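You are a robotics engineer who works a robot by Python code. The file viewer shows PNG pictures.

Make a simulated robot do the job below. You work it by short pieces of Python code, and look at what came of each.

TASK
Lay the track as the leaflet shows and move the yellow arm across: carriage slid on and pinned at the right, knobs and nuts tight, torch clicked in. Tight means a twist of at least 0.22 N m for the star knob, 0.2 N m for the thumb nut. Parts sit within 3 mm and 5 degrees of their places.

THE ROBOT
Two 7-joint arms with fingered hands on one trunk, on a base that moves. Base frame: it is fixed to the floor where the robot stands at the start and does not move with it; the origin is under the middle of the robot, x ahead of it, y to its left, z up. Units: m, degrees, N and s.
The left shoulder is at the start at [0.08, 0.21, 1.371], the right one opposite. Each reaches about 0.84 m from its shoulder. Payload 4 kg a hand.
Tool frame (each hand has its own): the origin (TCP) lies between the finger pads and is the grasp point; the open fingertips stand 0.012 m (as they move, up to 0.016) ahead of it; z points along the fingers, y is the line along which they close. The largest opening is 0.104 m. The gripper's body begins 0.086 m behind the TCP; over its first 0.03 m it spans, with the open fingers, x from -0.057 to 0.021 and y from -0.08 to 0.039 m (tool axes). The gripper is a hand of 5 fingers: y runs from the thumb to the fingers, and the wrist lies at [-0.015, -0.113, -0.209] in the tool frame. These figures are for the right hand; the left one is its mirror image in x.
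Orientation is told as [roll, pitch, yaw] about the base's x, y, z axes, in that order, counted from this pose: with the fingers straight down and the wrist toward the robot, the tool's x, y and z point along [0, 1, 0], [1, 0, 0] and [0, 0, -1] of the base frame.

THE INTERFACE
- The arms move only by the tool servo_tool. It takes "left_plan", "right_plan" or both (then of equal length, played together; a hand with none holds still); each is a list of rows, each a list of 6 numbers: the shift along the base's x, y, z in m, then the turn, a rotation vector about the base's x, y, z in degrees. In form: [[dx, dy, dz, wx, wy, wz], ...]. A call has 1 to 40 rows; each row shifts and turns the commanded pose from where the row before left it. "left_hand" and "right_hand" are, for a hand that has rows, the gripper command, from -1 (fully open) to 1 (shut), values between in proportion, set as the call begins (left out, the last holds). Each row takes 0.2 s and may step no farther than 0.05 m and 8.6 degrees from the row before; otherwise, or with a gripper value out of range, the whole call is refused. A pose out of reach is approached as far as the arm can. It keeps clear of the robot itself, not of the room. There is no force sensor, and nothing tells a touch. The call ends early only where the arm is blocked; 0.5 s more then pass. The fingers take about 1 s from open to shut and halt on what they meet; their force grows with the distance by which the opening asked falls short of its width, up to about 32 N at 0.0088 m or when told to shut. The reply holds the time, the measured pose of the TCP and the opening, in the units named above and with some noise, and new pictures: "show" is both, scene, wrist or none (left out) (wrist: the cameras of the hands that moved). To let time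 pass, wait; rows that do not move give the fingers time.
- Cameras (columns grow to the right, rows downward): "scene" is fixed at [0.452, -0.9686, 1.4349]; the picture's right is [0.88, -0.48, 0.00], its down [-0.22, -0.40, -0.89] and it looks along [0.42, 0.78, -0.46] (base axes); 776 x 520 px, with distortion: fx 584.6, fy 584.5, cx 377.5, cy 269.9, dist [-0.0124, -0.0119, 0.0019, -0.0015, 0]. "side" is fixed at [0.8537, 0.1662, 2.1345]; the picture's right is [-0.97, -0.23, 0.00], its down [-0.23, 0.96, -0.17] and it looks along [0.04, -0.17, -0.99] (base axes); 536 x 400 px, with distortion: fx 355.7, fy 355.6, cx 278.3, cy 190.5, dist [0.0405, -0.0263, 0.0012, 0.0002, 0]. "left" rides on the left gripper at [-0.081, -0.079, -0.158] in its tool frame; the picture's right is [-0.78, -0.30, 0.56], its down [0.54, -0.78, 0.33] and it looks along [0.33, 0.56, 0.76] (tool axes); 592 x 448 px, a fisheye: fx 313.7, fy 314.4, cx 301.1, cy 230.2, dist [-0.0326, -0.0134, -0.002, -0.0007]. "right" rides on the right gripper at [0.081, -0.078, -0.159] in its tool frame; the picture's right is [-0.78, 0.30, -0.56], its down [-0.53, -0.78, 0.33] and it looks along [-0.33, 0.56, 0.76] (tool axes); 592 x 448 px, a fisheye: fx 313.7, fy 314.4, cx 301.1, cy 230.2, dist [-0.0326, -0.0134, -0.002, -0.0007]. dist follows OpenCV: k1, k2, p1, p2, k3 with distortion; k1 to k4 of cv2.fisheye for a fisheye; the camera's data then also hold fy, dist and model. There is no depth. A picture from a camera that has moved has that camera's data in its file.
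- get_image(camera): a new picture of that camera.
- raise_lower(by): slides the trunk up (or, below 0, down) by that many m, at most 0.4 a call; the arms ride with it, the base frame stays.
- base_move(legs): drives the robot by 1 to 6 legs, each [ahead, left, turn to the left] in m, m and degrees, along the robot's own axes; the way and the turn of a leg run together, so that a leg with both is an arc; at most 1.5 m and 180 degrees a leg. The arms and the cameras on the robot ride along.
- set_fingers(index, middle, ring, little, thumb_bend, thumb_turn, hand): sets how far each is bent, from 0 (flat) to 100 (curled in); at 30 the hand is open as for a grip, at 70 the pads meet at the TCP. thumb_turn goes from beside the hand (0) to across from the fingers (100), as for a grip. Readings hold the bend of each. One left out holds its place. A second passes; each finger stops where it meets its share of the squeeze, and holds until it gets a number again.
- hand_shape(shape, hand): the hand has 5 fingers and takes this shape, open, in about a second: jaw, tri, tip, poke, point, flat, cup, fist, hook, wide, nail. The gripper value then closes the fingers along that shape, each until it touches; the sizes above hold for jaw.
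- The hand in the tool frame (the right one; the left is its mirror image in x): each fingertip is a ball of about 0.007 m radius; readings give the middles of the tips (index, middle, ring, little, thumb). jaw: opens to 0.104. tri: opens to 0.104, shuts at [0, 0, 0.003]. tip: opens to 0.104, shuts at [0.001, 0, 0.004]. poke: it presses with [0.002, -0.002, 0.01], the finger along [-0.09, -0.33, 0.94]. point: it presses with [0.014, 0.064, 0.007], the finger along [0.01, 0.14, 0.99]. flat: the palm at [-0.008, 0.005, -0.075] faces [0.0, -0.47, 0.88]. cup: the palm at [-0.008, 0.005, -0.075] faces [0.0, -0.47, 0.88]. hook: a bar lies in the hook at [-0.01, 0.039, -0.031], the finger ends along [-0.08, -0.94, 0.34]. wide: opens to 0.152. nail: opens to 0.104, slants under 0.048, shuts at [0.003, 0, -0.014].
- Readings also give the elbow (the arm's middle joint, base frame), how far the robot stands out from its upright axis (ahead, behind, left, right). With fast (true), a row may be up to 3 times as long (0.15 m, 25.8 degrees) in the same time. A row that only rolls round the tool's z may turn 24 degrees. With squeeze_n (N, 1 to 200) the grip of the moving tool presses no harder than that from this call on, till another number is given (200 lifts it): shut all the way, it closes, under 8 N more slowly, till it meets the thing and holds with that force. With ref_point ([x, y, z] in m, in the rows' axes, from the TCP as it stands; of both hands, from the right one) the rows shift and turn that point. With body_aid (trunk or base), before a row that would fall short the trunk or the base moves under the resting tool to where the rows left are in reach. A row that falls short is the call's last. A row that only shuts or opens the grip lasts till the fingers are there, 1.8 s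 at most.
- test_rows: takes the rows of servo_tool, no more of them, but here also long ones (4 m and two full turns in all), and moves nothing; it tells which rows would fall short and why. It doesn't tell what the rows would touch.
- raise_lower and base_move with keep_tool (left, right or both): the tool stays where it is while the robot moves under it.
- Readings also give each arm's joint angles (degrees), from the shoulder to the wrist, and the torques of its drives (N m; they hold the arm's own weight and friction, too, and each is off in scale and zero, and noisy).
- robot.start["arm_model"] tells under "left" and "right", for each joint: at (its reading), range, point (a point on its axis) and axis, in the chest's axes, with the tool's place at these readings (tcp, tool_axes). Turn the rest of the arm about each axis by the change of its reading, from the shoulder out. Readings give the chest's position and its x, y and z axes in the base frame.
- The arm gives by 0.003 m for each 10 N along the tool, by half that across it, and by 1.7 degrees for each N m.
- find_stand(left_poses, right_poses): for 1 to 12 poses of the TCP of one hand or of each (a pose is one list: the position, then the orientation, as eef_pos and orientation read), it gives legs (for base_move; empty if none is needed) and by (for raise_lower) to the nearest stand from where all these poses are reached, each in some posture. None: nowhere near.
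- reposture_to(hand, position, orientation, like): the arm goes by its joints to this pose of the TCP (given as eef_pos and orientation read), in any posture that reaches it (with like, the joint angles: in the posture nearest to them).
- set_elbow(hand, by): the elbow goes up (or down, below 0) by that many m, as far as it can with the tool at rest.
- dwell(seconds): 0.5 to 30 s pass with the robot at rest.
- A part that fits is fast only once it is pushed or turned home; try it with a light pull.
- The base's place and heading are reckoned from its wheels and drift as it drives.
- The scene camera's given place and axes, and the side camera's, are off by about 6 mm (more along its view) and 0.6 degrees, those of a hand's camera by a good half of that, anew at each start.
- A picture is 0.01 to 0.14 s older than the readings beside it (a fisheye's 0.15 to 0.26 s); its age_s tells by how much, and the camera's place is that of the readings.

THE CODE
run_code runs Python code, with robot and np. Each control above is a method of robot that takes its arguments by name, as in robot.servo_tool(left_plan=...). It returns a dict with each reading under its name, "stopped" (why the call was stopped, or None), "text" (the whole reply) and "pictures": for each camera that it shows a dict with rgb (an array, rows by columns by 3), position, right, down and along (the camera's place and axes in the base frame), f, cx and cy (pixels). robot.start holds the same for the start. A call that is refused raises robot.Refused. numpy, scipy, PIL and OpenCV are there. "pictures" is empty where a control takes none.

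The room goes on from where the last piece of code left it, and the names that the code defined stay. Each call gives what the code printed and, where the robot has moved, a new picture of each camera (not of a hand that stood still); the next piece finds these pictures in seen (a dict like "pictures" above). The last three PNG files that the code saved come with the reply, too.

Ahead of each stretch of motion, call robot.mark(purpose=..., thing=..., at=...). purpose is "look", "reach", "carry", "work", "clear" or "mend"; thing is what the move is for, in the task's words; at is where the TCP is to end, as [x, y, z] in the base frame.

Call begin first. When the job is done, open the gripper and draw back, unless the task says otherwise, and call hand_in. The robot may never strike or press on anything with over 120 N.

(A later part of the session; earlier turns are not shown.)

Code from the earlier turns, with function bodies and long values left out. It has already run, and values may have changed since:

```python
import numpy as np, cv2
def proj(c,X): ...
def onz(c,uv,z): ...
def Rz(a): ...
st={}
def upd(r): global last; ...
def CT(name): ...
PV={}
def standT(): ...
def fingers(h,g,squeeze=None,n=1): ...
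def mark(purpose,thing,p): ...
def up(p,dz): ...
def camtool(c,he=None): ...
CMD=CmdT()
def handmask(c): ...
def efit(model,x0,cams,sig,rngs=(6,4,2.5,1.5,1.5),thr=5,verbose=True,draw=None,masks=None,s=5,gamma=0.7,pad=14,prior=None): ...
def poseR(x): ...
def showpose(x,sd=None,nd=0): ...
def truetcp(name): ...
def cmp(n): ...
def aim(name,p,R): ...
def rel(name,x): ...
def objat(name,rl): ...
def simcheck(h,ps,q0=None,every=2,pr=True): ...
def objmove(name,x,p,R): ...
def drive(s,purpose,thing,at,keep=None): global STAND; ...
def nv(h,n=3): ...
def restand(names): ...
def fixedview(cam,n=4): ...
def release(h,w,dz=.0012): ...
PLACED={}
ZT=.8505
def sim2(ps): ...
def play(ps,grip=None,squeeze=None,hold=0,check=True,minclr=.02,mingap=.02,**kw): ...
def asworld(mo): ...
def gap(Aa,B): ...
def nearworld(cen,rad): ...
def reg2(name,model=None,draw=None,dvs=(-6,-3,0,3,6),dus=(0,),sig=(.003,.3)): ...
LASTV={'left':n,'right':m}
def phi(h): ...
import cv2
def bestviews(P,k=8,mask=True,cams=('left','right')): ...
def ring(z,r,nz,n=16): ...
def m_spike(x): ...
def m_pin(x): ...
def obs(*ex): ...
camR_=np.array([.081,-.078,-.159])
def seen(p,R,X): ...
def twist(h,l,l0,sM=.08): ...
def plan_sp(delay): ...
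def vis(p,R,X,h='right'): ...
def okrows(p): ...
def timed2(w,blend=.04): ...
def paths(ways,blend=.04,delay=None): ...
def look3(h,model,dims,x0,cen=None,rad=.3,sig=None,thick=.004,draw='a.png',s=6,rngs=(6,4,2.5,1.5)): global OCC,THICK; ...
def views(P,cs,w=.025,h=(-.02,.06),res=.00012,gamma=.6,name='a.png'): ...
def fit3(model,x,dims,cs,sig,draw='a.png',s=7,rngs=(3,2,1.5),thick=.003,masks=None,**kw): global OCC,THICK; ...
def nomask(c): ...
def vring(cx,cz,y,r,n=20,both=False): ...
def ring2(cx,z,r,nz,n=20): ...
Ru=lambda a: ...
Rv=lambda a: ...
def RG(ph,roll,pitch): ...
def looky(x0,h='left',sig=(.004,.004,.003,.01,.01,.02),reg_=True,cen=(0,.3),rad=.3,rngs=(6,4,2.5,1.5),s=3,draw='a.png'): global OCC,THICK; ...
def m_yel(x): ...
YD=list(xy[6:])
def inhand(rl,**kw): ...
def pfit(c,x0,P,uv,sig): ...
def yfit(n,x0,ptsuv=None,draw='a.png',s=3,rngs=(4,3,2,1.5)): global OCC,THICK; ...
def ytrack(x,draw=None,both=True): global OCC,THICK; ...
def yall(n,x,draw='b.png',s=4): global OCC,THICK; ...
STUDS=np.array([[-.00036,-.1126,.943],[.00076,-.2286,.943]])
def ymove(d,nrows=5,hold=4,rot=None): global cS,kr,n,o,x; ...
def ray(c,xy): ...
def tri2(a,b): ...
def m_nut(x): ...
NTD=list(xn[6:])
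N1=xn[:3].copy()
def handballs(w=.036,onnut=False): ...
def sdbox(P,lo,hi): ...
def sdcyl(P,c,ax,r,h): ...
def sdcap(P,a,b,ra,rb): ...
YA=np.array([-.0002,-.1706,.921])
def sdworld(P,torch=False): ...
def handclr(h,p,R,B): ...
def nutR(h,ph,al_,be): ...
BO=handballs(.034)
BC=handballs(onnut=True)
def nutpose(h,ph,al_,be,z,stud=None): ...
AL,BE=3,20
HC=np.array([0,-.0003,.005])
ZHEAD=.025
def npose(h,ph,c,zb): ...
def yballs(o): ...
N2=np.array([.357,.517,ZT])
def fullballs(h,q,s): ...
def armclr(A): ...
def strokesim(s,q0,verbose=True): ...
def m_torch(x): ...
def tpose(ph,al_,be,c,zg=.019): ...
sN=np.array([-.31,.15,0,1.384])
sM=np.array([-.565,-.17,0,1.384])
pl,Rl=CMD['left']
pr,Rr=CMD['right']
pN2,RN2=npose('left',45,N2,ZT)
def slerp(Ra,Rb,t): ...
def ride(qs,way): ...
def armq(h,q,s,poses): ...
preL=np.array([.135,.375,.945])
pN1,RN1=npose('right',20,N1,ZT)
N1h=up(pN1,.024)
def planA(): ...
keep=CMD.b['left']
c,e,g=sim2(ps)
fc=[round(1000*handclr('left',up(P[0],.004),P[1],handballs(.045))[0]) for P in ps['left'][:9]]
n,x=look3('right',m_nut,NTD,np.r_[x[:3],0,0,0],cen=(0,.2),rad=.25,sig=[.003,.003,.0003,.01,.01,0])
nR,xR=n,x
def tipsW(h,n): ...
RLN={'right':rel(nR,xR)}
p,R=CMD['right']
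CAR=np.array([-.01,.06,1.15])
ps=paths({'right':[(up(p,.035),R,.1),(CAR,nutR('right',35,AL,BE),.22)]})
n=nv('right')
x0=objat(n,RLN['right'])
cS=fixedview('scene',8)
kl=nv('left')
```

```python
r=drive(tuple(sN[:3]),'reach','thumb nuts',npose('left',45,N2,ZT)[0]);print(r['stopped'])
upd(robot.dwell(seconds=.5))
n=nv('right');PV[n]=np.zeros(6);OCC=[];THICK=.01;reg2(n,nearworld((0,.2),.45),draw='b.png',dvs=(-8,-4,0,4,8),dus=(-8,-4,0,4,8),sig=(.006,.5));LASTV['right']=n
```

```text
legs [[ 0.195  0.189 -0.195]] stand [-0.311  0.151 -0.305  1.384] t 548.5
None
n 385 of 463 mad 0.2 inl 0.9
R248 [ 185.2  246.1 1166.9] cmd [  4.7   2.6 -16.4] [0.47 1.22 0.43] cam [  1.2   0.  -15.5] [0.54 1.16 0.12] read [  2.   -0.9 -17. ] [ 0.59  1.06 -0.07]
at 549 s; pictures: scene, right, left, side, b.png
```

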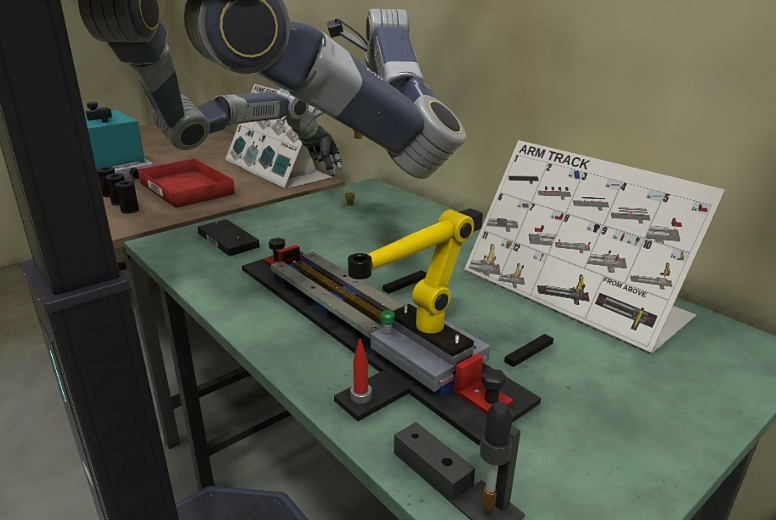

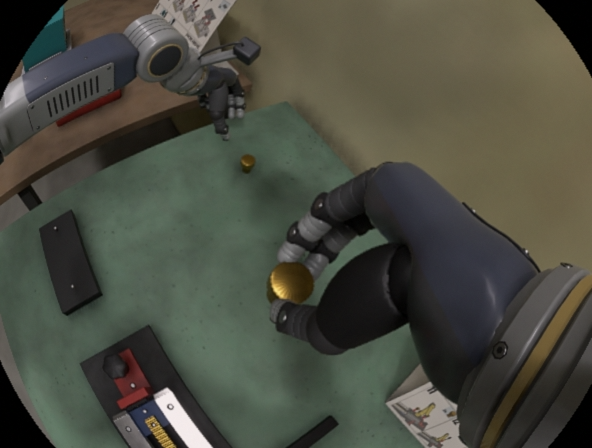

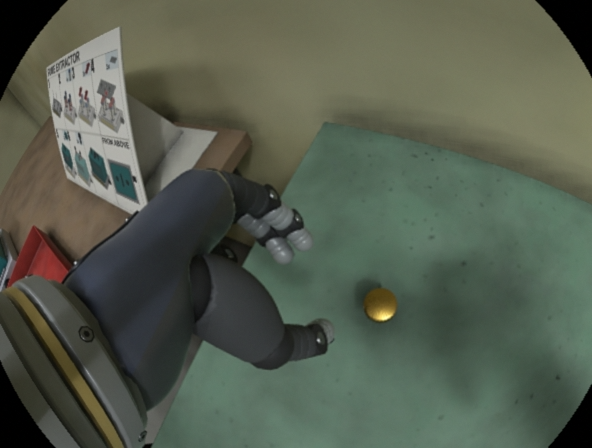

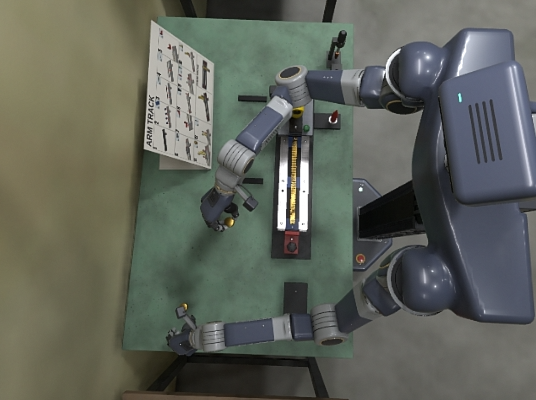

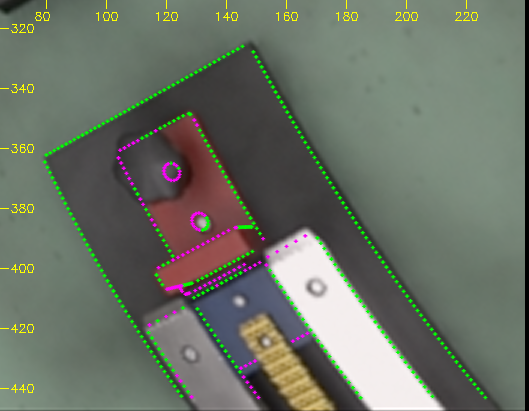

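```python
print(st['chest axes'],st['chest position'],st['robot x, y, heading'])
PV[n]=np.zeros(6);reg2(n,nearworld((0,.2),.45),draw='b.png',dvs=(-8,-4,0,4,8),dus=(-8,-4,0,4,8),sig=(.002,.2));nR=n
cS=fixedview('scene',10);cT=fixedview('side',4)
x0=objat(nR,RLN['right']);print(x0[:3]);views(x0[:3],[cS],w=.03,h=(-.025,.045),res=.0001,name='c.png')
kl=nv('left');PV[kl]=np.zeros(6);LASTV['left']=kl
P=onz(CT(kl),np.array([[380.,305.]]),ZT+.0307);print(P)
THICK=.004;OCC=[]
x,sd=efit(m_nut,np.r_[np.ravel(P)[:2],ZT,0,0,0,NTD],[CT(kl)],[.003,.003,.004,0,0,0]+[0]*4,rngs=(4,2.5,1.5),thr=3,masks=[handmask(CT(kl))],draw='a.png',s=8);showpose(x[:6],sd);cmp(kl)
```

```text
[[0.9858, 0.1677, -0.0035], [-0.1677, 0.9858, -0.0012], [0.0032, 0.0018, 1.0]] [0.5429, -0.0603, 1.3825] [0.5358, -0.0631, 9.6]
n 391 of 457 mad 0.16 inl 0.82
R248 [ 188.4  246.2 1148.8] cmd [1.6 2.5 1.7] [-0.11 -0.23  0.43] cam [-1.9 -0.1  2.6] [-0.04 -0.29  0.11] read [-1.1 -1.   1.1] [ 0.   -0.39 -0.08]
[0.1872 0.2474 1.1192]
 right dir [ 0.79 -0.61  0.  ] el 15
[[0.3586 0.5149 0.8812]]
n 73 of 73 mad 0.25 inl 0.77
pos [359.83 515.74 848.34] rpy [0. 0. 0.] dims [] sd [0.29 0.16 1.31] [0. 0. 0.]
L249 [338.4 555.9 947.2] cmd [-1.8  5.3 -2.5] [-0.01 -0.08 -0.48] cam [ 0.  0. -0.] [ 0.  0. -0.] read [-0.6  0.8  0.2] [-0.01 -0.22  0.02]
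at 549 s; pictures: b.png, c.png, a.png
```

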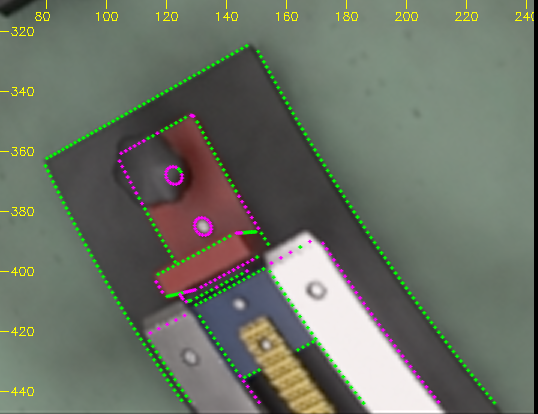

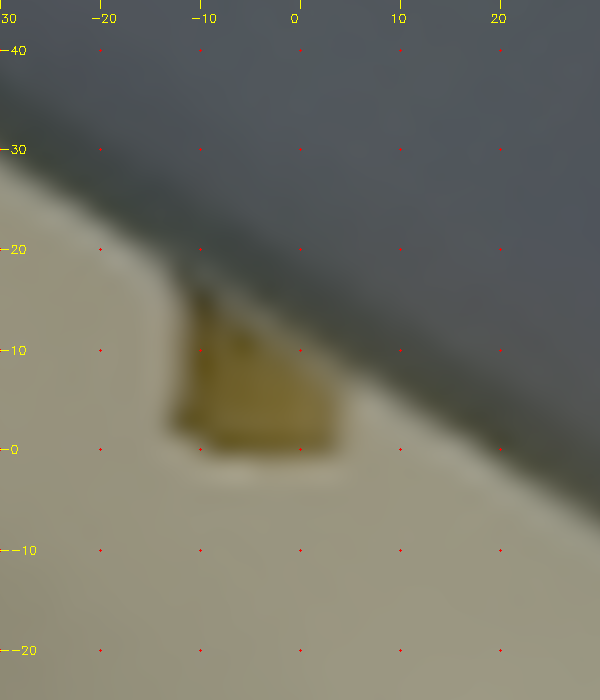

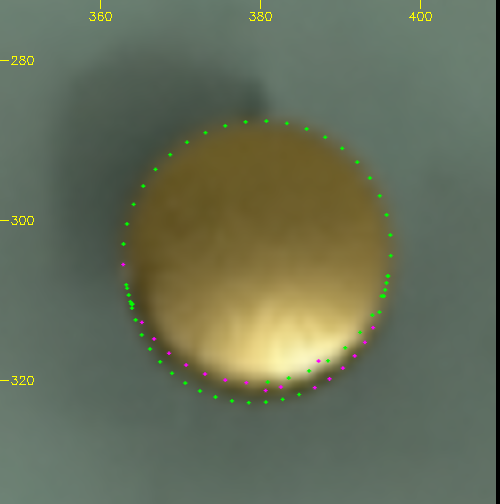

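```python
def npose(h,ph,c,zb,al_=None,be=None):
    R=nutR(h,ph,AL if al_ is None else al_,BE if be is None else be);return np.r_[c[:2],zb+ZHEAD]-R@HC,R
AL=-2;HC=np.array([0,-.0003,.0036])
N2=np.array([.359,.5153,ZT]);p,R=aim(kl,*npose('left',45,N2,ZT+.018))
mark('reach','thumb nuts',npose('left',45,N2,ZT)[0])
ps=paths({'left':[(up(p,.02),R,.12),(p,R,.06)]},blend=.015)
play(ps,hold=2)
kl=nv('left');PV[kl]=np.zeros(6);LASTV['left']=kl;THICK=.004;OCC=[]
x,sd=efit(m_nut,np.r_[N2,0,0,0,NTD],[CT(kl)],[.003,.003,.002,0,0,0]+[0]*4,rngs=(5,3,2,1.5),thr=3,masks=[handmask(CT(kl))],draw='a.png',s=8);showpose(x[:6],sd);cmp(kl)
```

```text
sim: min clr 0.184 at row 3 elbow [-0.08  0.48  1.14] | min margin 39 at 4 [ 35.  40. -44.  41.   9. -34.  57.] | max err 0.0001 | end [ 35.  40. -44.  41.   9. -34.  57.] [-0.08  0.48  1.14]
 rows 5 arm gap 0.17 at 2 (np.int64(5), np.int64(7)) end 0.172
left t 550.6 p [358.2 516.4 897.5] err mm [ 1.7 -5.2  3.1] deg [ 0.05 -0.17  0.57] w 0.0453 elbow [-0.09  0.48  1.14] q [34.5, 39.6, -43.5, 43.3, 7.2, -35.0, 58.4] cz 1.3824
n 65 of 66 mad 0.24 inl 0.92
pos [357.86 515.28 850.13] rpy [0. 0. 0.] dims [] sd [0.22 0.31 0.84] [0. 0. 0.]
L250 [357.5 516.4 897.9] cmd [-1.   5.2 -3.5] [-0.07  0.1  -0.47] cam [ 0.  0. -0.] [ 0.  0. -0.] read [ 0.7  0.  -0.4] [-0.02 -0.07  0.11]
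at 551 s; pictures: scene, left, side, a.png
```

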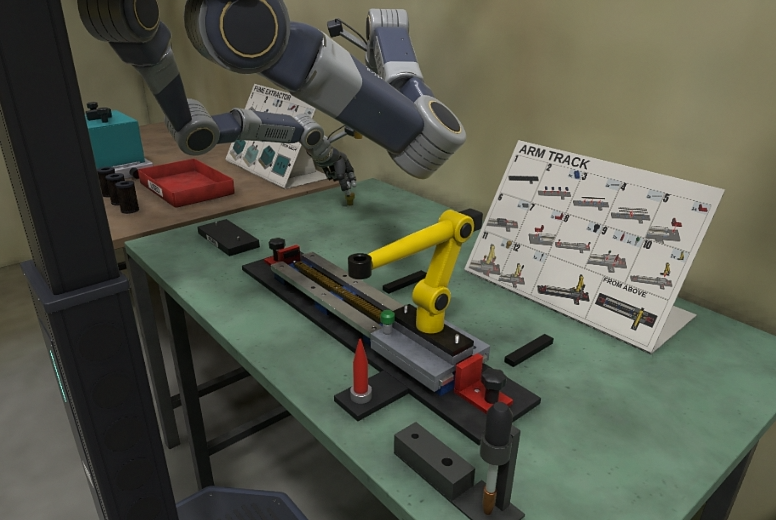

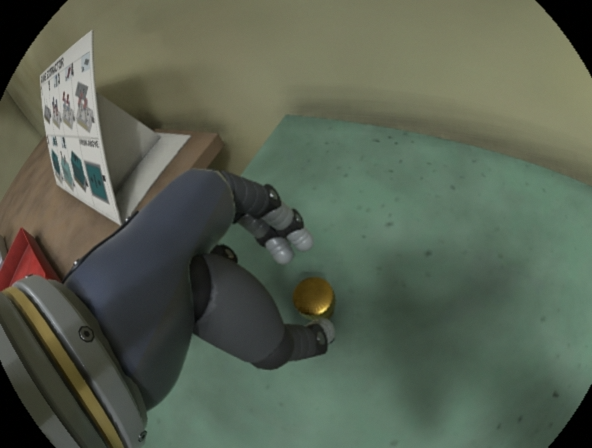

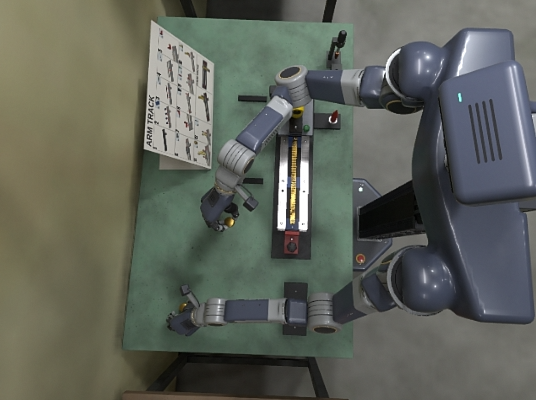

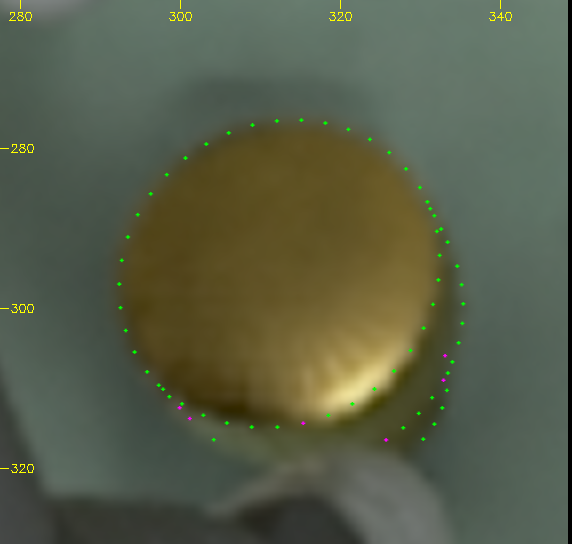

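```python
p,R=aim(kl,*npose('left',45,x,x[2]+.0006))
play(paths({'left':[(p,R,.05)]}),hold=1,check=False)
fingers('left',1,squeeze=12)
upd(robot.dwell(seconds=.5))
kl=nv('left');PV[kl]=np.zeros(6);LASTV['left']=kl;THICK=.004;OCC=[]
x,sd=efit(m_nut,np.r_[x[:6],NTD],[CT(kl)],[.003,.003,.0005,.02,.02,0]+[0]*4,rngs=(5,3,2,1.5),thr=3,masks=[handmask(CT(kl))],draw='a.png',s=8);showpose(x[:6],sd);cmp(kl)
print((tipsW('left',kl)-x[:3]).round(4)*1000);RLN['left']=rel(kl,x)
kr=nv('right',6);PV[kr]=PV[nR].copy()
views(x[:3],[fixedview('scene',8),CT(kr)],w=.035,h=(-.02,.06),res=.00012,name='b.png')
```

```text
left t 551.5 p [357.3 516.8 879.1] err mm [ 1.2 -4.6  3.5] deg [ 0.07 -0.24  0.46] w 0.0453 elbow [-0.08  0.47  1.14] q [32.9, 39.8, -43.0, 38.7, 6.6, -31.3, 59.3] cz 1.3824
left t 553.1 p [357.5 516.7 878.8] err mm [ 1.4 -4.8  3.2] deg [ 0.07 -0.24  0.46] w 0.0226 elbow [-0.08  0.47  1.14] q [32.8, 39.9, -43.0, 38.5, 6.6, -31.2, 59.4] cz 1.3824
[63.0, 64.0, 97.0, 98.0, 60.0, 100.0] [[-0.0089, 0.0159, 0.0035], [0.0094, 0.0169, 0.0029], [0.0251, -0.0071, -0.0578], [0.0357, -0.0079, -0.0646], [0.0006, -0.0192, 0.0019]]
n 43 of 43 mad 0.21 inl 0.84
pos [359.62 515.98 850.08] rpy [-0.49 -0.15  0.  ] dims [] sd [0.48 0.29 0.46] [0.48 0.86 0.  ]
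L251 [358.6 516.7 878.8] cmd [-2.5  4.8 -3.2] [-0.15  0.29 -0.54] cam [0. 0. 0.] [-0.  0. -0.] read [-0.7  0.2  0.1] [-0.08  0.05 -0.08]
[[ 16.6   4.1  28.5]
 [  4.3  16.9  23.1]
 [-14.5 -12.8  25.9]]
 right dir [ 0.8 -0.6  0. ] el 21
 right dir [ 0.78 -0.63  0.  ] el 51
at 554 s; pictures: scene, left, side, a.png, b.png
```

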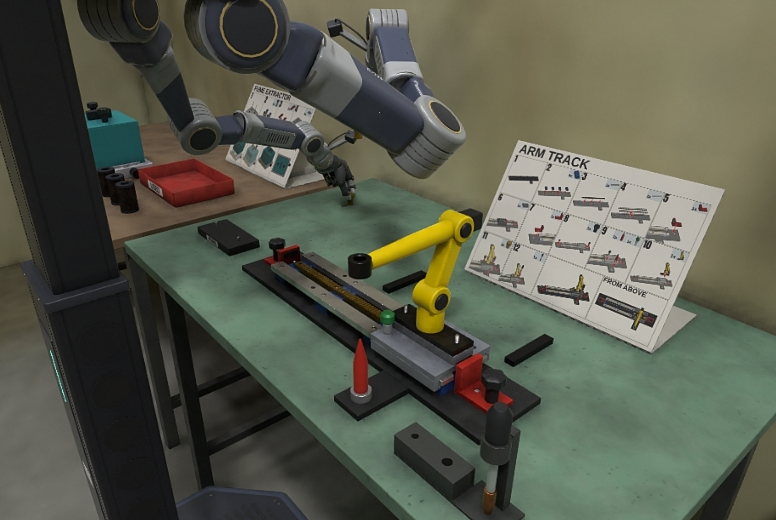

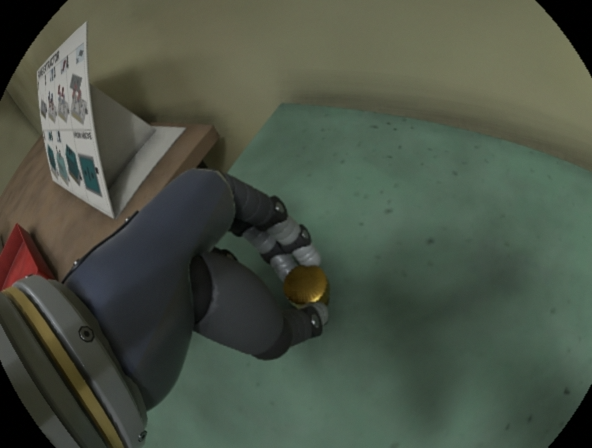

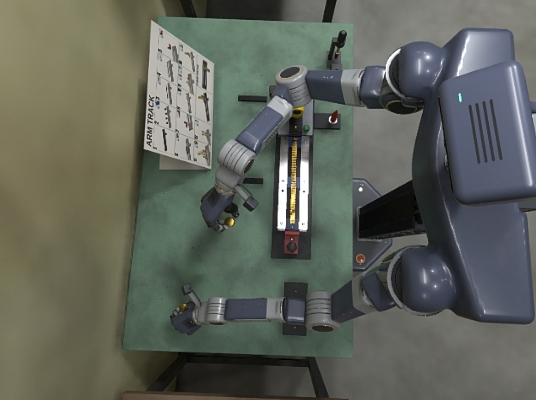

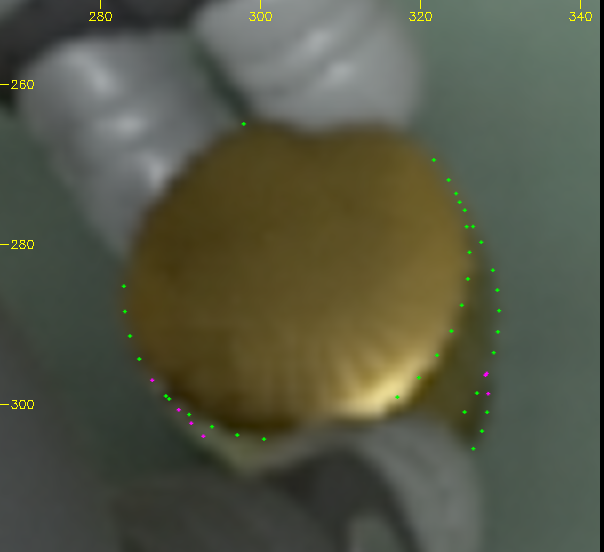

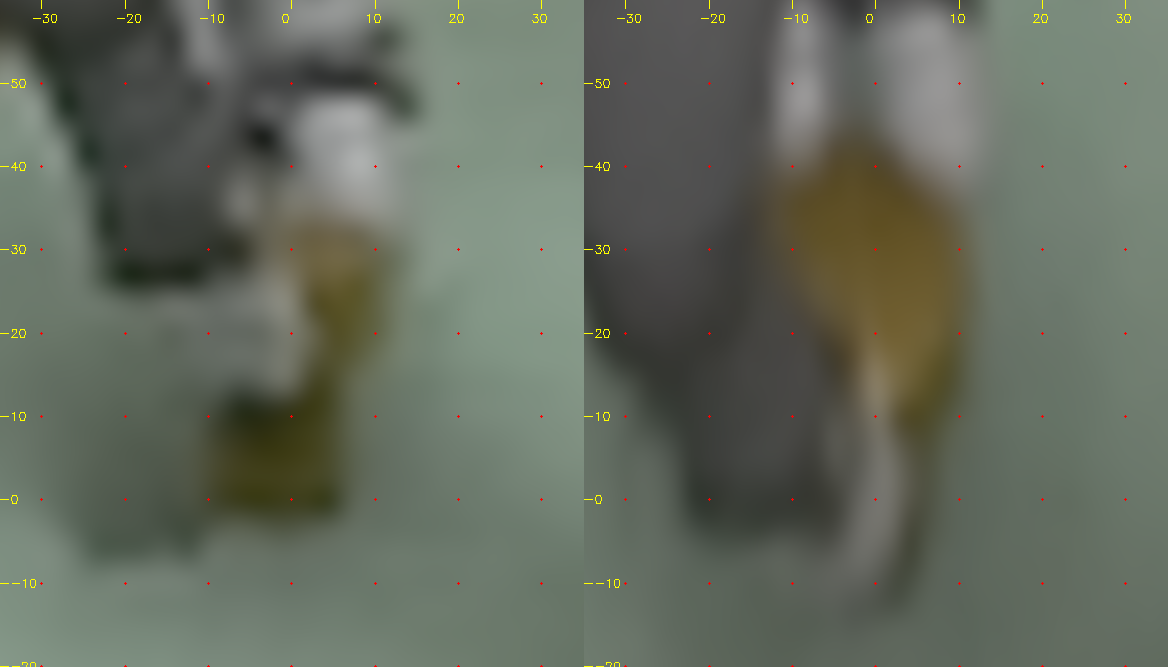

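```python
p,R=CMD['left'];mark('carry','thumb nuts',np.r_[STUDS[0][:2],.965])
ps=paths({'left':[(up(p,.03),R,.1),(np.array([.33,.485,.985]),nutR('left',30,AL,BE),.2)]},blend=.02)
play(ps,hold=0)
rc=ride({'left':np.array(st['left_joint angles']),'right':np.array(st['right_joint angles'])},[standT(),sM]);print(rc);assert rc.min()>35
r=drive(tuple(sM[:3]),'carry','thumb nuts',np.r_[STUDS[0][:2],.965]);print(r['stopped'])
upd(robot.dwell(seconds=.5))
YB=m_yel(np.r_[YA,0,0,np.radians(.6),YD]);YOCC=[(YB[0],YB[1],[np.array(b)+np.tile([-.003,.003],3) for b in YB[3]])]
for h in ('left','right'):
    k=nv(h);PV[k]=np.zeros(6);OCC=list(YOCC);THICK=.01;reg2(k,nearworld((0,0),.5),draw='a.png' if h=='left' else 'b.png',dvs=(-8,-4,0,4,8),dus=(-8,-4,0,4,8),sig=(.003,.3));LASTV[h]=k
```

```text
sim: min clr 0.176 at row 3 elbow [-0.11  0.49  1.14] | min margin 38 at 0 [ 34.  41. -43.  40.   9. -33.  57.] | max err 0.0001 | end [ 45.  38. -47.  66.  23. -50.  35.] [-0.12  0.5   1.14]
 rows 5 arm gap 0.126 at 4 (np.int64(5), np.int64(7)) end 0.126
left t 555.0 p [331.7 481.8 988.1] err mm [ 1.7 -3.2  3.1] deg [ 0.1  -0.17  0.4 ] w 0.0208 elbow [-0.12  0.5   1.14] q [45.6, 37.4, -48.1, 67.9, 22.3, -51.2, 36.8] cz 1.3826
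[209.  57.  59.]
legs [[-0.253 -0.322  0.305]] stand [-0.565 -0.172 -0.205  1.383] t 558.2
None
n 529 of 628 mad 0.16 inl 0.89
L253 [ 73.5 165.3 988. ] cmd [ 1.3 -3.8 -2.2] [-0.38  0.05 -0.46] cam [ 2.5 -7.   2. ] [-0.11  0.03 -0.2 ] read [ 3.3 -6.6  1. ] [-0.11 -0.02 -0.35]
n 989 of 1235 mad 0.17 inl 0.8
R254 [ -71.4  -72.7 1149.3] cmd [ 7.9 -1.2 -0.1] [-0.17  0.49  0.16] cam [ 4.5 -4.6  2.2] [-0.09  0.33 -0.14] read [ 4.9 -5.2  1.3] [-0.19  0.36 -0.24]
at 559 s; pictures: scene, right, left, side, a.png, b.png
```

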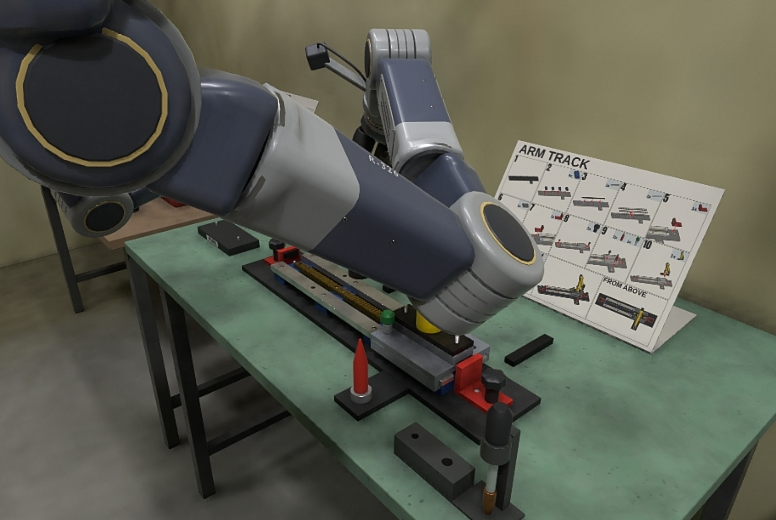

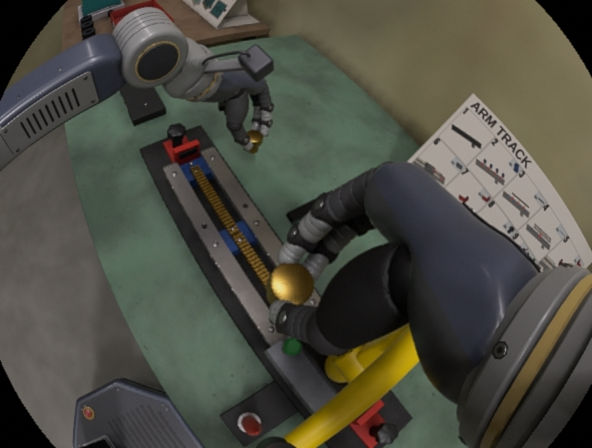

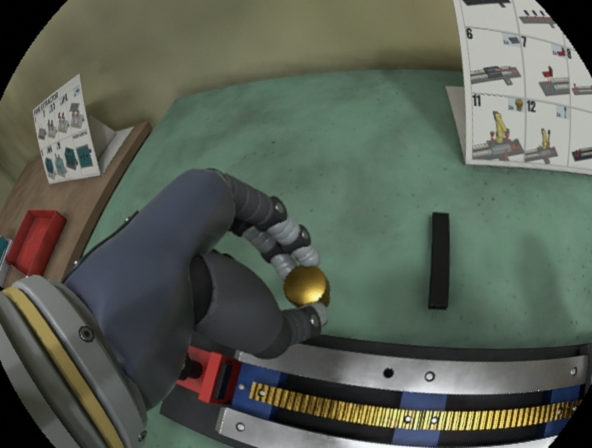

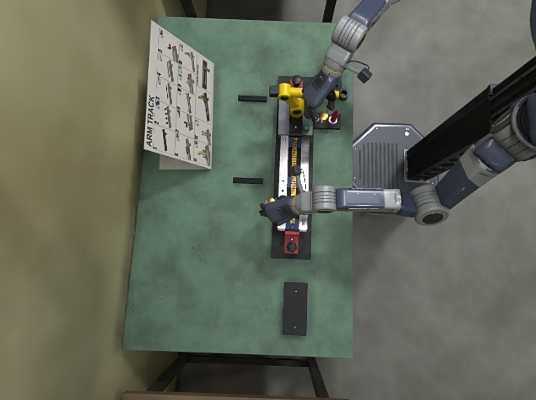

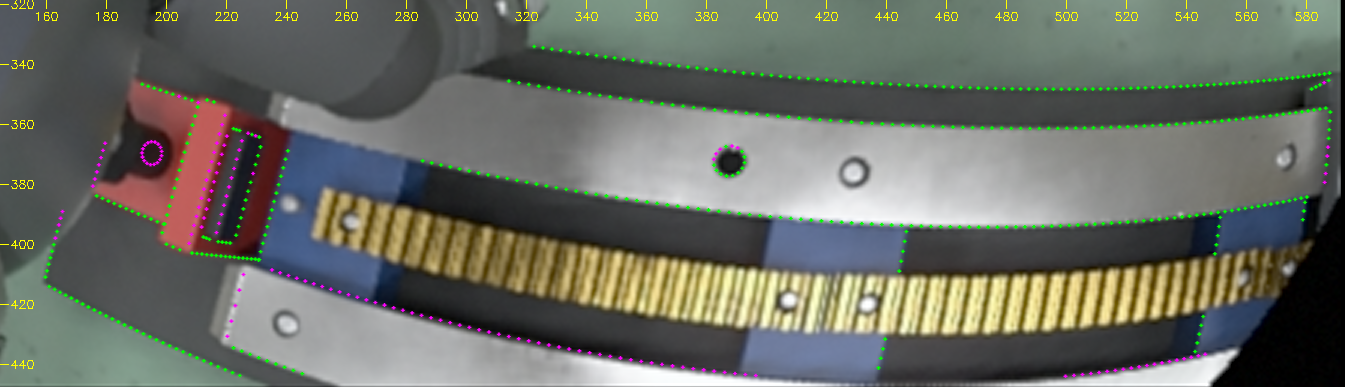

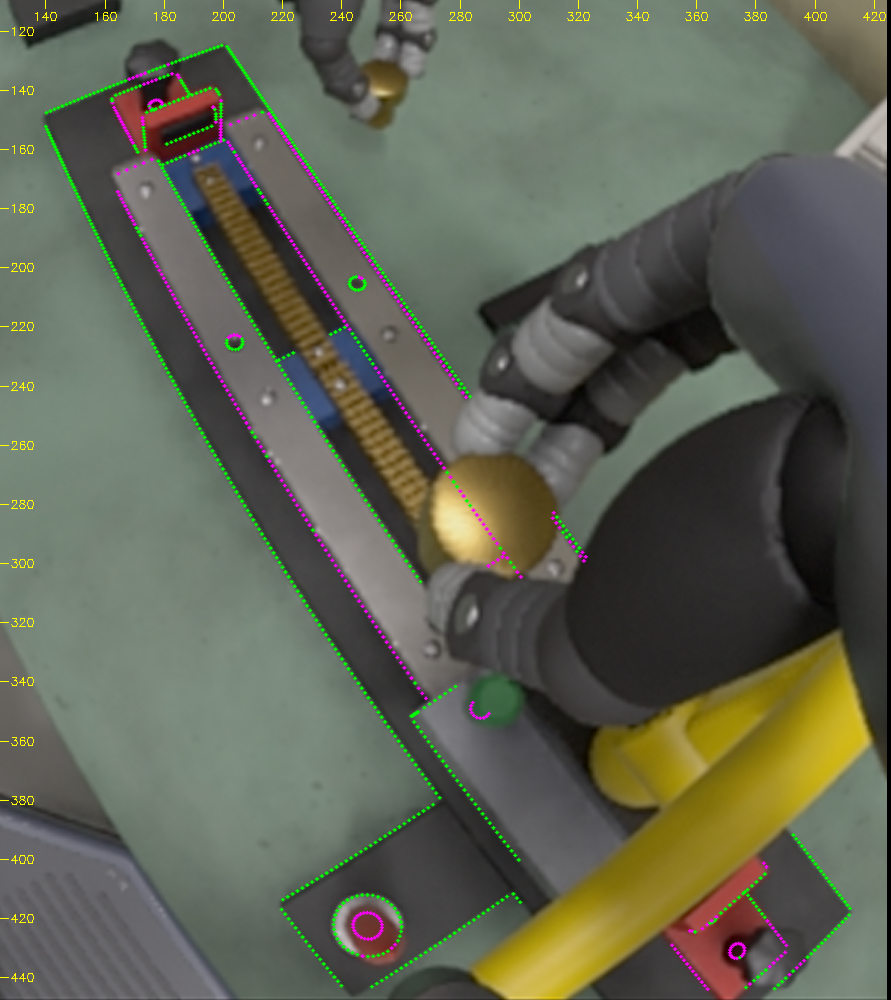

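```python
restand([LASTV['left'],LASTV['right']]);sM=standT();print(sM)
x0=objat(LASTV['left'],RLN['left']);kr=nv('right',8);PV[kr]=PV[LASTV['right']].copy();LASTV['right']=kr
views(x0[:3],[CT(kr)],w=.035,h=(-.025,.06),res=.0001,name='c.png')
ql=np.array(st['left_joint angles']);qr=np.array(st['right_joint angles']);pl,Rl=CMD['left'];pr,Rr=CMD['right']
QH={}
for ph in (-40,-20,0,20,37):
    P=npose('right',ph,STUDS[1],.952);QH['right',ph],r=armq('right',qr,sM,[(pr,Rr),(np.array([-.04,-.25,1.16]),P[1]),(P[0]+[0,-.03,.06],P[1]),P])
    P=npose('left',ph,STUDS[0],.952);QH['left',ph],r=armq('left',ql,sM,[(pl,Rl),(P[0]+[0,.04,.03],P[1]),P])
def los(o,X,balls):
    t=np.linspace(.03,.97,120);L=o+t[:,None]*(X-o);L=L[np.linalg.norm(L-X,axis=1)>.012];w=min(d.min() for k,d in sdworld(L).items() if k not in('foot','deck'))
    b=(np.linalg.norm(L[:,None]-balls[None,:,:3],axis=2)-balls[None,:,3]).min();return round(1000*min(w,b))
for pR in (-40,-20,0,20,37):
    row=[]
    for pL in (-40,-20,0,20,37):
        BRr=fullballs('right',QH['right',pR],sM)[0];BLl=fullballs('left',QH['left',pL],sM)[0];B=np.vstack([BRr,BLl]);Xr=np.r_[STUDS[1][:2],.953];Xl=np.r_[STUDS[0][:2],.953]
        PR=npose('right',pR,STUDS[1],.952);PL=npose('left',pL,STUDS[0],.952);cr=PR[0]+PR[1]@camR_;cl=PL[0]+PL[1]@(camR_*[-1,1,1])
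        far=lambda c:B[np.linalg.norm(B[:,:3]-c,axis=1)>.045]
        row.append((pL,'S',los(cS['position'],Xr,B),los(cS['position'],Xl,B),'R>l',los(cr,Xl,far(cr)) if vis(*PR,Xl) else 'x','L>r',los(cl,Xr,far(cl)) if vis(*PL,Xr,'left') else 'x','gap',round(1000*gap(BRr,BLl))))
    print(pR);[print('   ',r) for r in row]
```

```text
stand shift [ 4.62 -4.87 -0.11] [-0.569 -0.168 -0.091  1.383]
[-0.5687 -0.1678 -0.0911  1.3829]
 right dir [ 0.77 -0.64  0.  ] el 47
-40
    (-40, 'S', 6, -33, 'R>l', 13, 'L>r', 1, 'gap', 57)
    (-20, 'S', 6, -33, 'R>l', 13, 'L>r', 1, 'gap', 32)
    (0, 'S', 6, -33, 'R>l', 12, 'L>r', -9, 'gap', 6)
    (20, 'S', 6, -33, 'R>l', 10, 'L>r', -2, 'gap', -18)
    (37, 'S', 6, -33, 'R>l', 8, 'L>r', 8, 'gap', -25)
-20
    (-40, 'S', 2, -46, 'R>l', -1, 'L>r', 1, 'gap', 78)
    (-20, 'S', 2, -46, 'R>l', -1, 'L>r', 7, 'gap', 51)
    (0, 'S', 2, -46, 'R>l', -1, 'L>r', -9, 'gap', 19)
    (20, 'S', 2, -46, 'R>l', -1, 'L>r', -2, 'gap', -13)
    (37, 'S', 2, -46, 'R>l', -1, 'L>r', 9, 'gap', -23)
0
    (-40, 'S', -20, -25, 'R>l', -9, 'L>r', 1, 'gap', 69)
    (-20, 'S', -20, -25, 'R>l', -9, 'L>r', 7, 'gap', 77)
    (0, 'S', -20, -25, 'R>l', -9, 'L>r', -9, 'gap', 48)
    (20, 'S', -20, -25, 'R>l', -9, 'L>r', -2, 'gap', 18)
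    (37, 'S', -20, -25, 'R>l', -9, 'L>r', 11, 'gap', 4)
20
    (-40, 'S', -45, 2, 'R>l', 7, 'L>r', 1, 'gap', 60)
    (-20, 'S', -45, 2, 'R>l', 7, 'L>r', 7, 'gap', 68)
    (0, 'S', -45, 2, 'R>l', 7, 'L>r', -9, 'gap', 77)
    (20, 'S', -45, 2, 'R>l', 7, 'L>r', -2, 'gap', 50)
    (37, 'S', -45, 2, 'R>l', 2, 'L>r', 11, 'gap', 33)
37
    (-40, 'S', -36, -21, 'R>l', 2, 'L>r', 1, 'gap', 52)
    (-20, 'S', -36, -21, 'R>l', 2, 'L>r', 7, 'gap', 61)
    (0, 'S', -36, -21, 'R>l', 2, 'L>r', -9, 'gap', 70)
    (20, 'S', -36, -21, 'R>l', 2, 'L>r', -2, 'gap', 76)
    (37, 'S', -36, -21, 'R>l', 2, 'L>r', 11, 'gap', 55)
at 559 s; pictures: c.png
```

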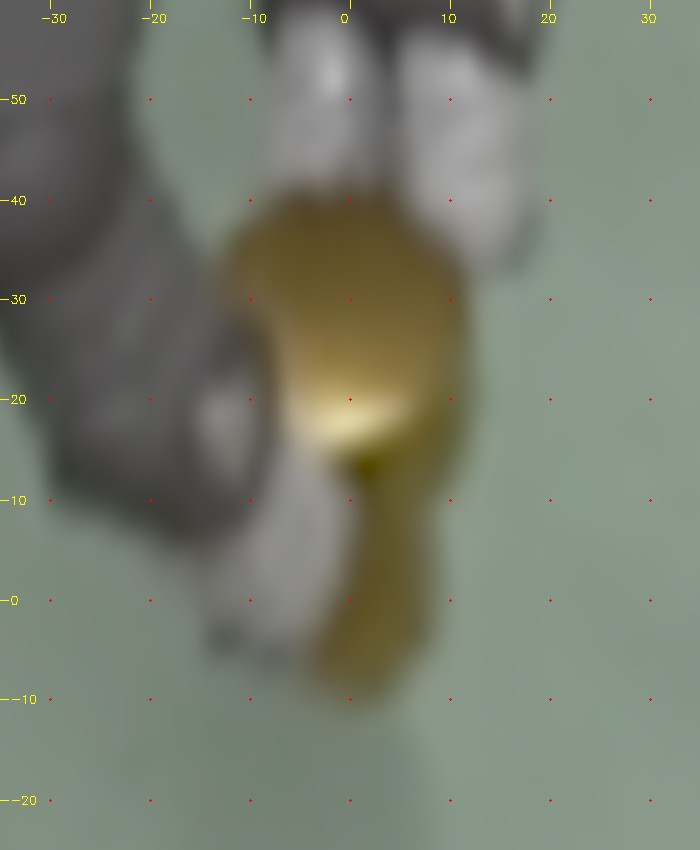

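```python
def m_nutH(x):
    """origin at the middle of the head"""
    R=poseR(x);m=m_nut(np.r_[x[:3]-R@[0,0,ZHEAD],x[3:]]);return m
def toH(x): return np.r_[x[:3]+poseR(x)@[0,0,ZHEAD],x[3:6]]
def frH(x): return np.r_[x[:3]-poseR(x)@[0,0,ZHEAD],x[3:6]]
def thumbmask(c):
    m=np.zeros((448,592),np.uint8);k=camtool(c);t=np.array(c['tips'])[4]
    for P,r in ((t,.0085),(t+[0,-.004,-.009],.009),(t+[0,-.009,-.018],.011)):
        uv=proj(k,P[None])[0];cv2.circle(m,(int(round(uv[0])),int(round(uv[1]))),int(r*313/np.linalg.norm(P-k['position']))+1,1,-1)
    return m>0
def nutown(k,x0,draw='a.png',sig=(.0015,.0015,.0007,.12,.12,0)):
    global THICK,OCC
    THICK=.002;OCC=[];c=CT(k);best=None
    for a,b in ((0,0),(.1,0),(-.1,0),(0,.1),(0,-.1)):
        xs=toH(x0)+[0,0,0,a,b,0]
        x,sd=efit(m_nutH,np.r_[xs,NTD],[c],list(sig)+[0]*4,rngs=(2.5,1.5,1.2,1.2),thr=2.5,masks=[thumbmask(c)],verbose=False);print('   ',np.degrees(x[3:5]).round(1),round(float(LASTINL),1),end='')
        if best is None or LASTINL>best[0]: best=(LASTINL,x)
    x,sd=efit(m_nutH,best[1],[c],list(sig)+[0]*4,rngs=(1.2,),thr=2.5,masks=[thumbmask(c)],draw=draw,s=12);showpose(x[:6],sd);return frH(x)
kl=nv('left',8);PV[kl]=PV[LASTV['left']].copy();LASTV['left']=kl
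xr_=objat(kr,RLN['right']);xr_[5]=0;xr_=nutown(kr,xr_,'a.png')
xl_=objat(kl,RLN['left']);xl_[5]=0;xl_=nutown(kl,xl_,'b.png')
```

```text
[3.7 3.6] 45.7    [3.8 3.6] 45.7    [-0.1  3.5] 40.9    [3.6 3.7] 46.7    [ 2.2 -8.3] 25.8n 51 of 63 mad 0.14 inl 0.9
pos [ -73.09  -72.13 1144.91] rpy [3.77 3.62 0.  ] dims [] sd [0.23 0.14 0.54] [0.93 0.52 0.  ]
    [-1.9 -2.7] 46.0    [-1.8 -2.5] 46.0    [-1.9 -2.7] 45.0    [-1.8 -1.7] 46.0    [-1.9 -3.1] 45.0n 49 of 55 mad 0.19 inl 0.94
pos [ 73.97 164.65 984.01] rpy [-1.88 -2.95  0.  ] dims [] sd [0.23 0.2  0.53] [0.5 1.2 0. ]
at 559 s; pictures: a.png, b.png
```

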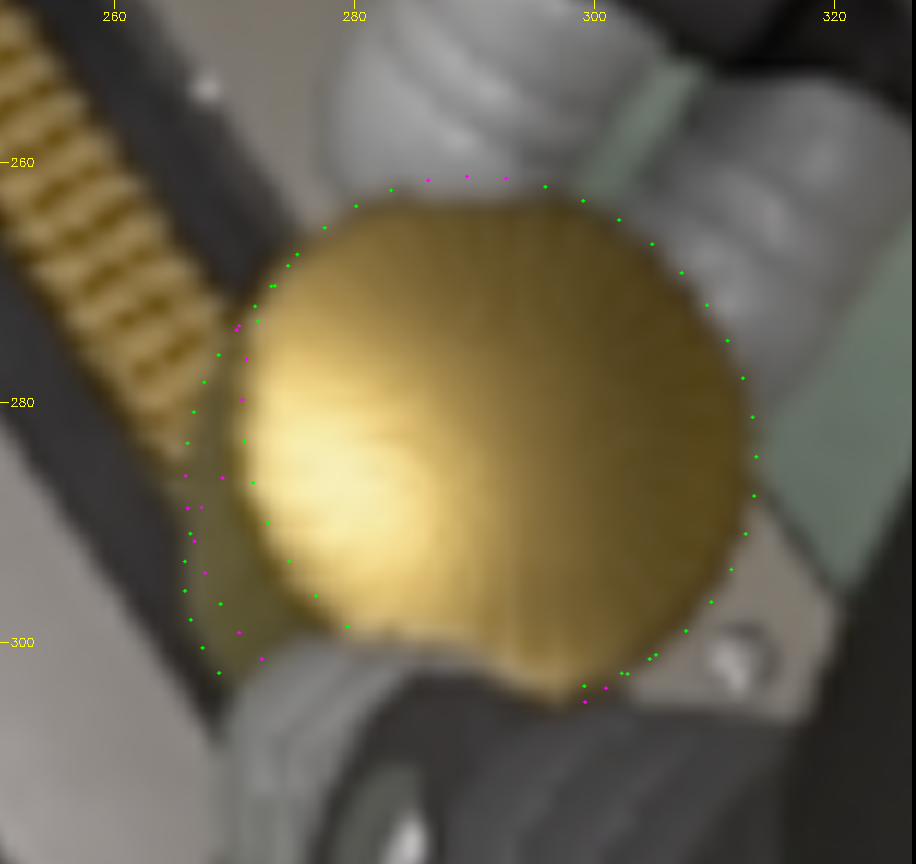

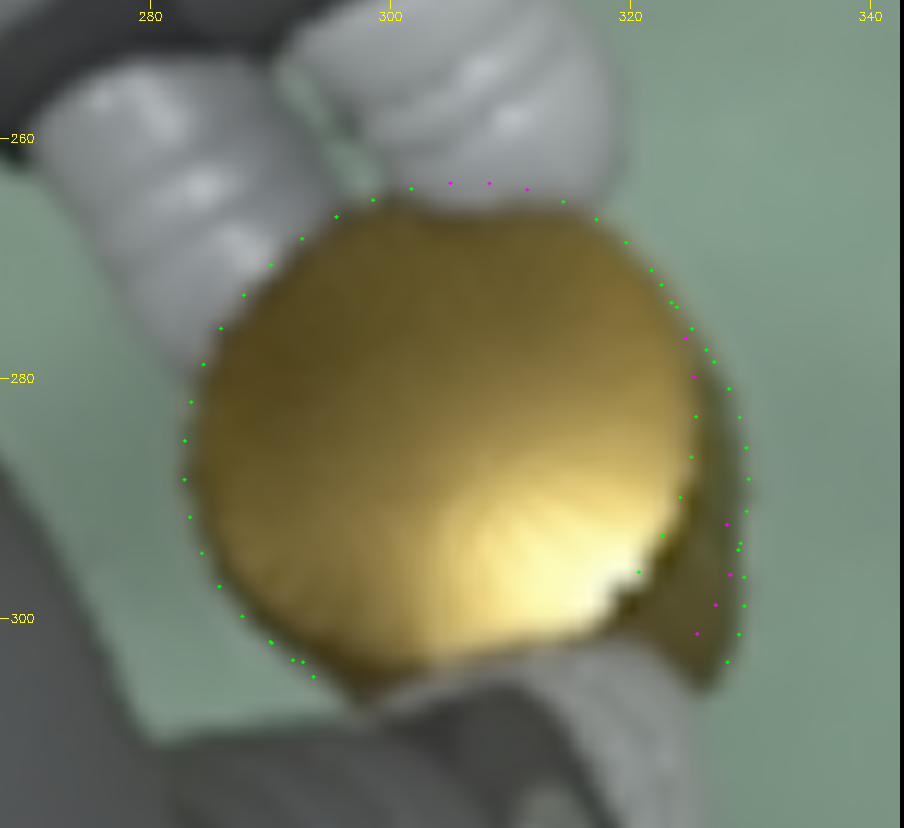

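```python
def settilt(x,tu,tv):
    h=toH(x);h[3]=np.radians(-tv);h[4]=np.radians(tu);h[5]=0;return frH(h)
xr_=settilt(xr_,3.9,-4.4);xl_=settilt(xl_,-1.5,1.4)
RLN={'right':rel(kr,xr_),'left':rel(kl,xl_)}
STUDS[:,2]=.9445
NUTB=np.array([[0,0,z,r] for z,r in ((.004,.0098),(.012,.0098),(.025,.0145))])
def nutclr(h,p,R):
    P=p+(RLN[h][0]+NUTB[:,:3]@RLN[h][1].T)@R.T;return min((d-NUTB[:,3]).min() for k,d in sdworld(P).items())
OFF={h:truetcp(LASTV[h])[0]-CMD[h][0] for h in ('left','right')};print(OFF)
ph0={'right':35,'left':30};tgt={'right':-24,'left':-26}
HV={h:objmove(k,x_,np.r_[STUDS[i][:2],.9535],Rz(np.radians(tgt[h]-ph0[h]))) for h,k,x_,i in (('right',kr,xr_,1),('left',kl,xl_,0))}
pr,Rr=CMD['right'];pl,Rl=CMD['left'];hr,RR=HV['right'];hl,RL=HV['left']
ps=paths({'right':[(np.array([-.055,-.21,1.165]),slerp(Rr,RR,.25),.2),(np.array([-.015,-.285,1.11]),slerp(Rr,RR,.55),.2),(hr+[0,-.025,.035],RR,.15),(hr,RR,.05)],
          'left':[(hl+[0,.05,.02],RL,.2),(hl,RL,.05)]},blend=.03,delay={'left':5})
print(sim2(ps))
for h in ps:
    Q=simcheck(h,ps[h]);print(h,[round(1000*handclr(h,P[0]+OFF[h],P[1],BC)[0]) for P in ps[h]],handclr(h,ps[h][-1][0]+OFF[h],ps[h][-1][1],BC),[round(1000*nutclr(h,P[0]+OFF[h],P[1])) for P in ps[h]],round(1000*min(armclr(fullballs(h,r[4],sM)[1]) for r in Q)));QH[h]=Q
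print('gap',[round(1000*gap(fullballs('left',a[4],sM)[0],fullballs('right',b[4],sM)[0])) for a,b in zip(QH['left'],QH['right'])])
for h in ps: print(h,'seated',handclr(h,ps[h][-1][0]+OFF[h]-[0,0,.022],ps[h][-1][1],BO))
```

```text
{'left': array([ 0.0028, -0.0019,  0.0022]), 'right': array([-0.0043, -0.0043,  0.0001])}
 sim: min clr 0.017 at row 14 elbow [-0.32 -0.46  1.14] | min margin 35 at 3 [ 29.  56. -60.  96.  54. -80.  33.] | max err 0.0001 | end [ 21.  39. -68.  79.   7. -71.  77.] [-0.32 -0.46  1.14]
 sim: min clr 0.031 at row 17 elbow [-0.34  0.15  1.14] | min margin 56 at 12 [ 39.  39. -59.  75.  54. -59.  -4.] | max err 0.0001 | end [ 31.  39. -61.  72.  51. -54.   0.] [-0.34  0.15  1.14]
 rows 18 arm gap 0.026 at 17 (np.int64(5), np.int64(5)) end 0.026
(np.float64(0.01711043884055574), np.float64(9.659236308601216e-05), np.float64(0.025563794889645997))
 sim: min clr 0.017 at row 14 elbow [-0.32 -0.46  1.14] | min margin 35 at 3 [ 29.  56. -60.  96.  54. -80.  33.] | max err 0.0001 | end [ 21.  39. -68.  79.   7. -71.  77.] [-0.32 -0.46  1.14]
right [87, 77, 60, 45, 53, 58, 69, 77, 73, 68, 65, 52, 39, 31, 25, 20, 20, 20, 20] (np.float64(0.020086693074161978), 'cap', 'thumb') [85, 72, 47, 27, 34, 49, 68, 83, 79, 74, 62, 49, 37, 31, 24, 17, 17, 17, 17] 59
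 sim: min clr 0.031 at row 17 elbow [-0.34  0.15  1.14] | min margin 56 at 12 [ 39.  39. -59.  75.  54. -59.  -4.] | max err 0.0001 | end [ 31.  39. -61.  72.  51. -54.   0.] [-0.34  0.15  1.14]
left [72, 72, 72, 72, 72, 72, 72, 74, 74, 76, 77, 79, 81, 68, 49, 36, 27, 18, 10] (np.float64(0.010462952412988617), 'cap', 'index') [51, 51, 51, 51, 51, 51, 51, 51, 52, 54, 56, 58, 60, 53, 37, 28, 23, 20, 17] 138
gap [144, 177, 217, 257, 270, 270, 270, 270, 240, 198, 159, 128, 103, 81, 66, 58, 50, 43]
right seated (np.float64(0.01607443969198708), 'foot', 'middle')
left seated (np.float64(0.007275041901743873), 'pin', 'thumb')
at 559 s; pictures: none, as the robot has not moved
```

```python
mark('carry','thumb nuts',np.r_[STUDS[1][:2],.965])
play(ps,hold=3,check=False)
PLACED['yel']=None;del PLACED['yel']
YE=asworld(m_yel(np.r_[YA,0,0,np.radians(.6),YD]))
def nearY(cen,rad):
    base=nearworld(cen,rad)
    def mod(x):
        w=list(base(x));w[2]=w[2]+YE0;return tuple(w)
    return mod
def ledge(E): return [e for e in E if e[0]=='L']
YE0=[]
def regn(h,draw=None,nfr=5,dv=(-2,0,2)):
    global OCC,THICK
    k=nv(h,nfr);PV[k]=np.r_[PV[LASTV[h]][:3],0,0,0];LASTV[h]=k;OCC=list(YOCC)+[(np.array([-.0383,-.1107,.9052]),np.eye(3),[np.array([-.012,.012,-.012,.012,0,.04])]),(np.array([-.1402,-.17,.8753]),np.eye(3),[np.array([-.011,.011,-.011,.011,0.001,.075])]),(np.array([0,-.305,.87]),np.eye(3),[np.array([-.019,.019,-.019,.019,0,.046])])]
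    for i in (0,1): OCC.append((np.r_[STUDS[i][:2],.931],np.eye(3),[np.array([-.03,.03,-.02,.02,.018,.06])]))
    THICK=.008;reg2(k,nearworld((0,-.17),.25),draw=draw,dvs=dv,dus=dv,sig=(.002,.25));return k
kr=regn('right','a.png');kl=regn('left','b.png')
```

```text
right t 563.0 p [   2.8 -231.   984.8] err mm [-2.9 -5.3  1.9] deg [-0.2  -0.07 -0.21] w 0.0178 elbow [-0.33 -0.46  1.14] q [22.7, 37.5, -67.9, 81.1, 5.2, -71.9, 76.7] cz 1.3831
left t 563.0 p [  -1.  -111.8  984.2] err mm [ 1.9 -1.7  3.9] deg [-0.13 -0.36  0.23] w 0.0195 elbow [-0.34  0.15  1.14] q [30.4, 37.7, -59.6, 72.9, 49.7, -54.9, 0.6] cz 1.3831
n 206 of 263 mad 0.08 inl 0.98
R257 [   2.5 -230.6  984. ] cmd [ 3.1  5.  -1.1] [0.01 0.43 0.25] cam [ 0.  -0.2  0.9] [-0.2   0.25 -0.1 ] read [ 0.2 -0.4  0.8] [-0.19  0.36  0.04]
n 366 of 400 mad 0.12 inl 0.93
L258 [  -2.4 -113.4  983.5] cmd [-0.5  3.3 -3.2] [-0.25  0.83 -0.25] cam [ 2.  -0.2  0.2] [-0.36  0.44 -0.08] read [1.3 1.6 0.7] [-0.39  0.47 -0.02]
at 563 s; pictures: scene, right, left, side, a.png, b.png
```

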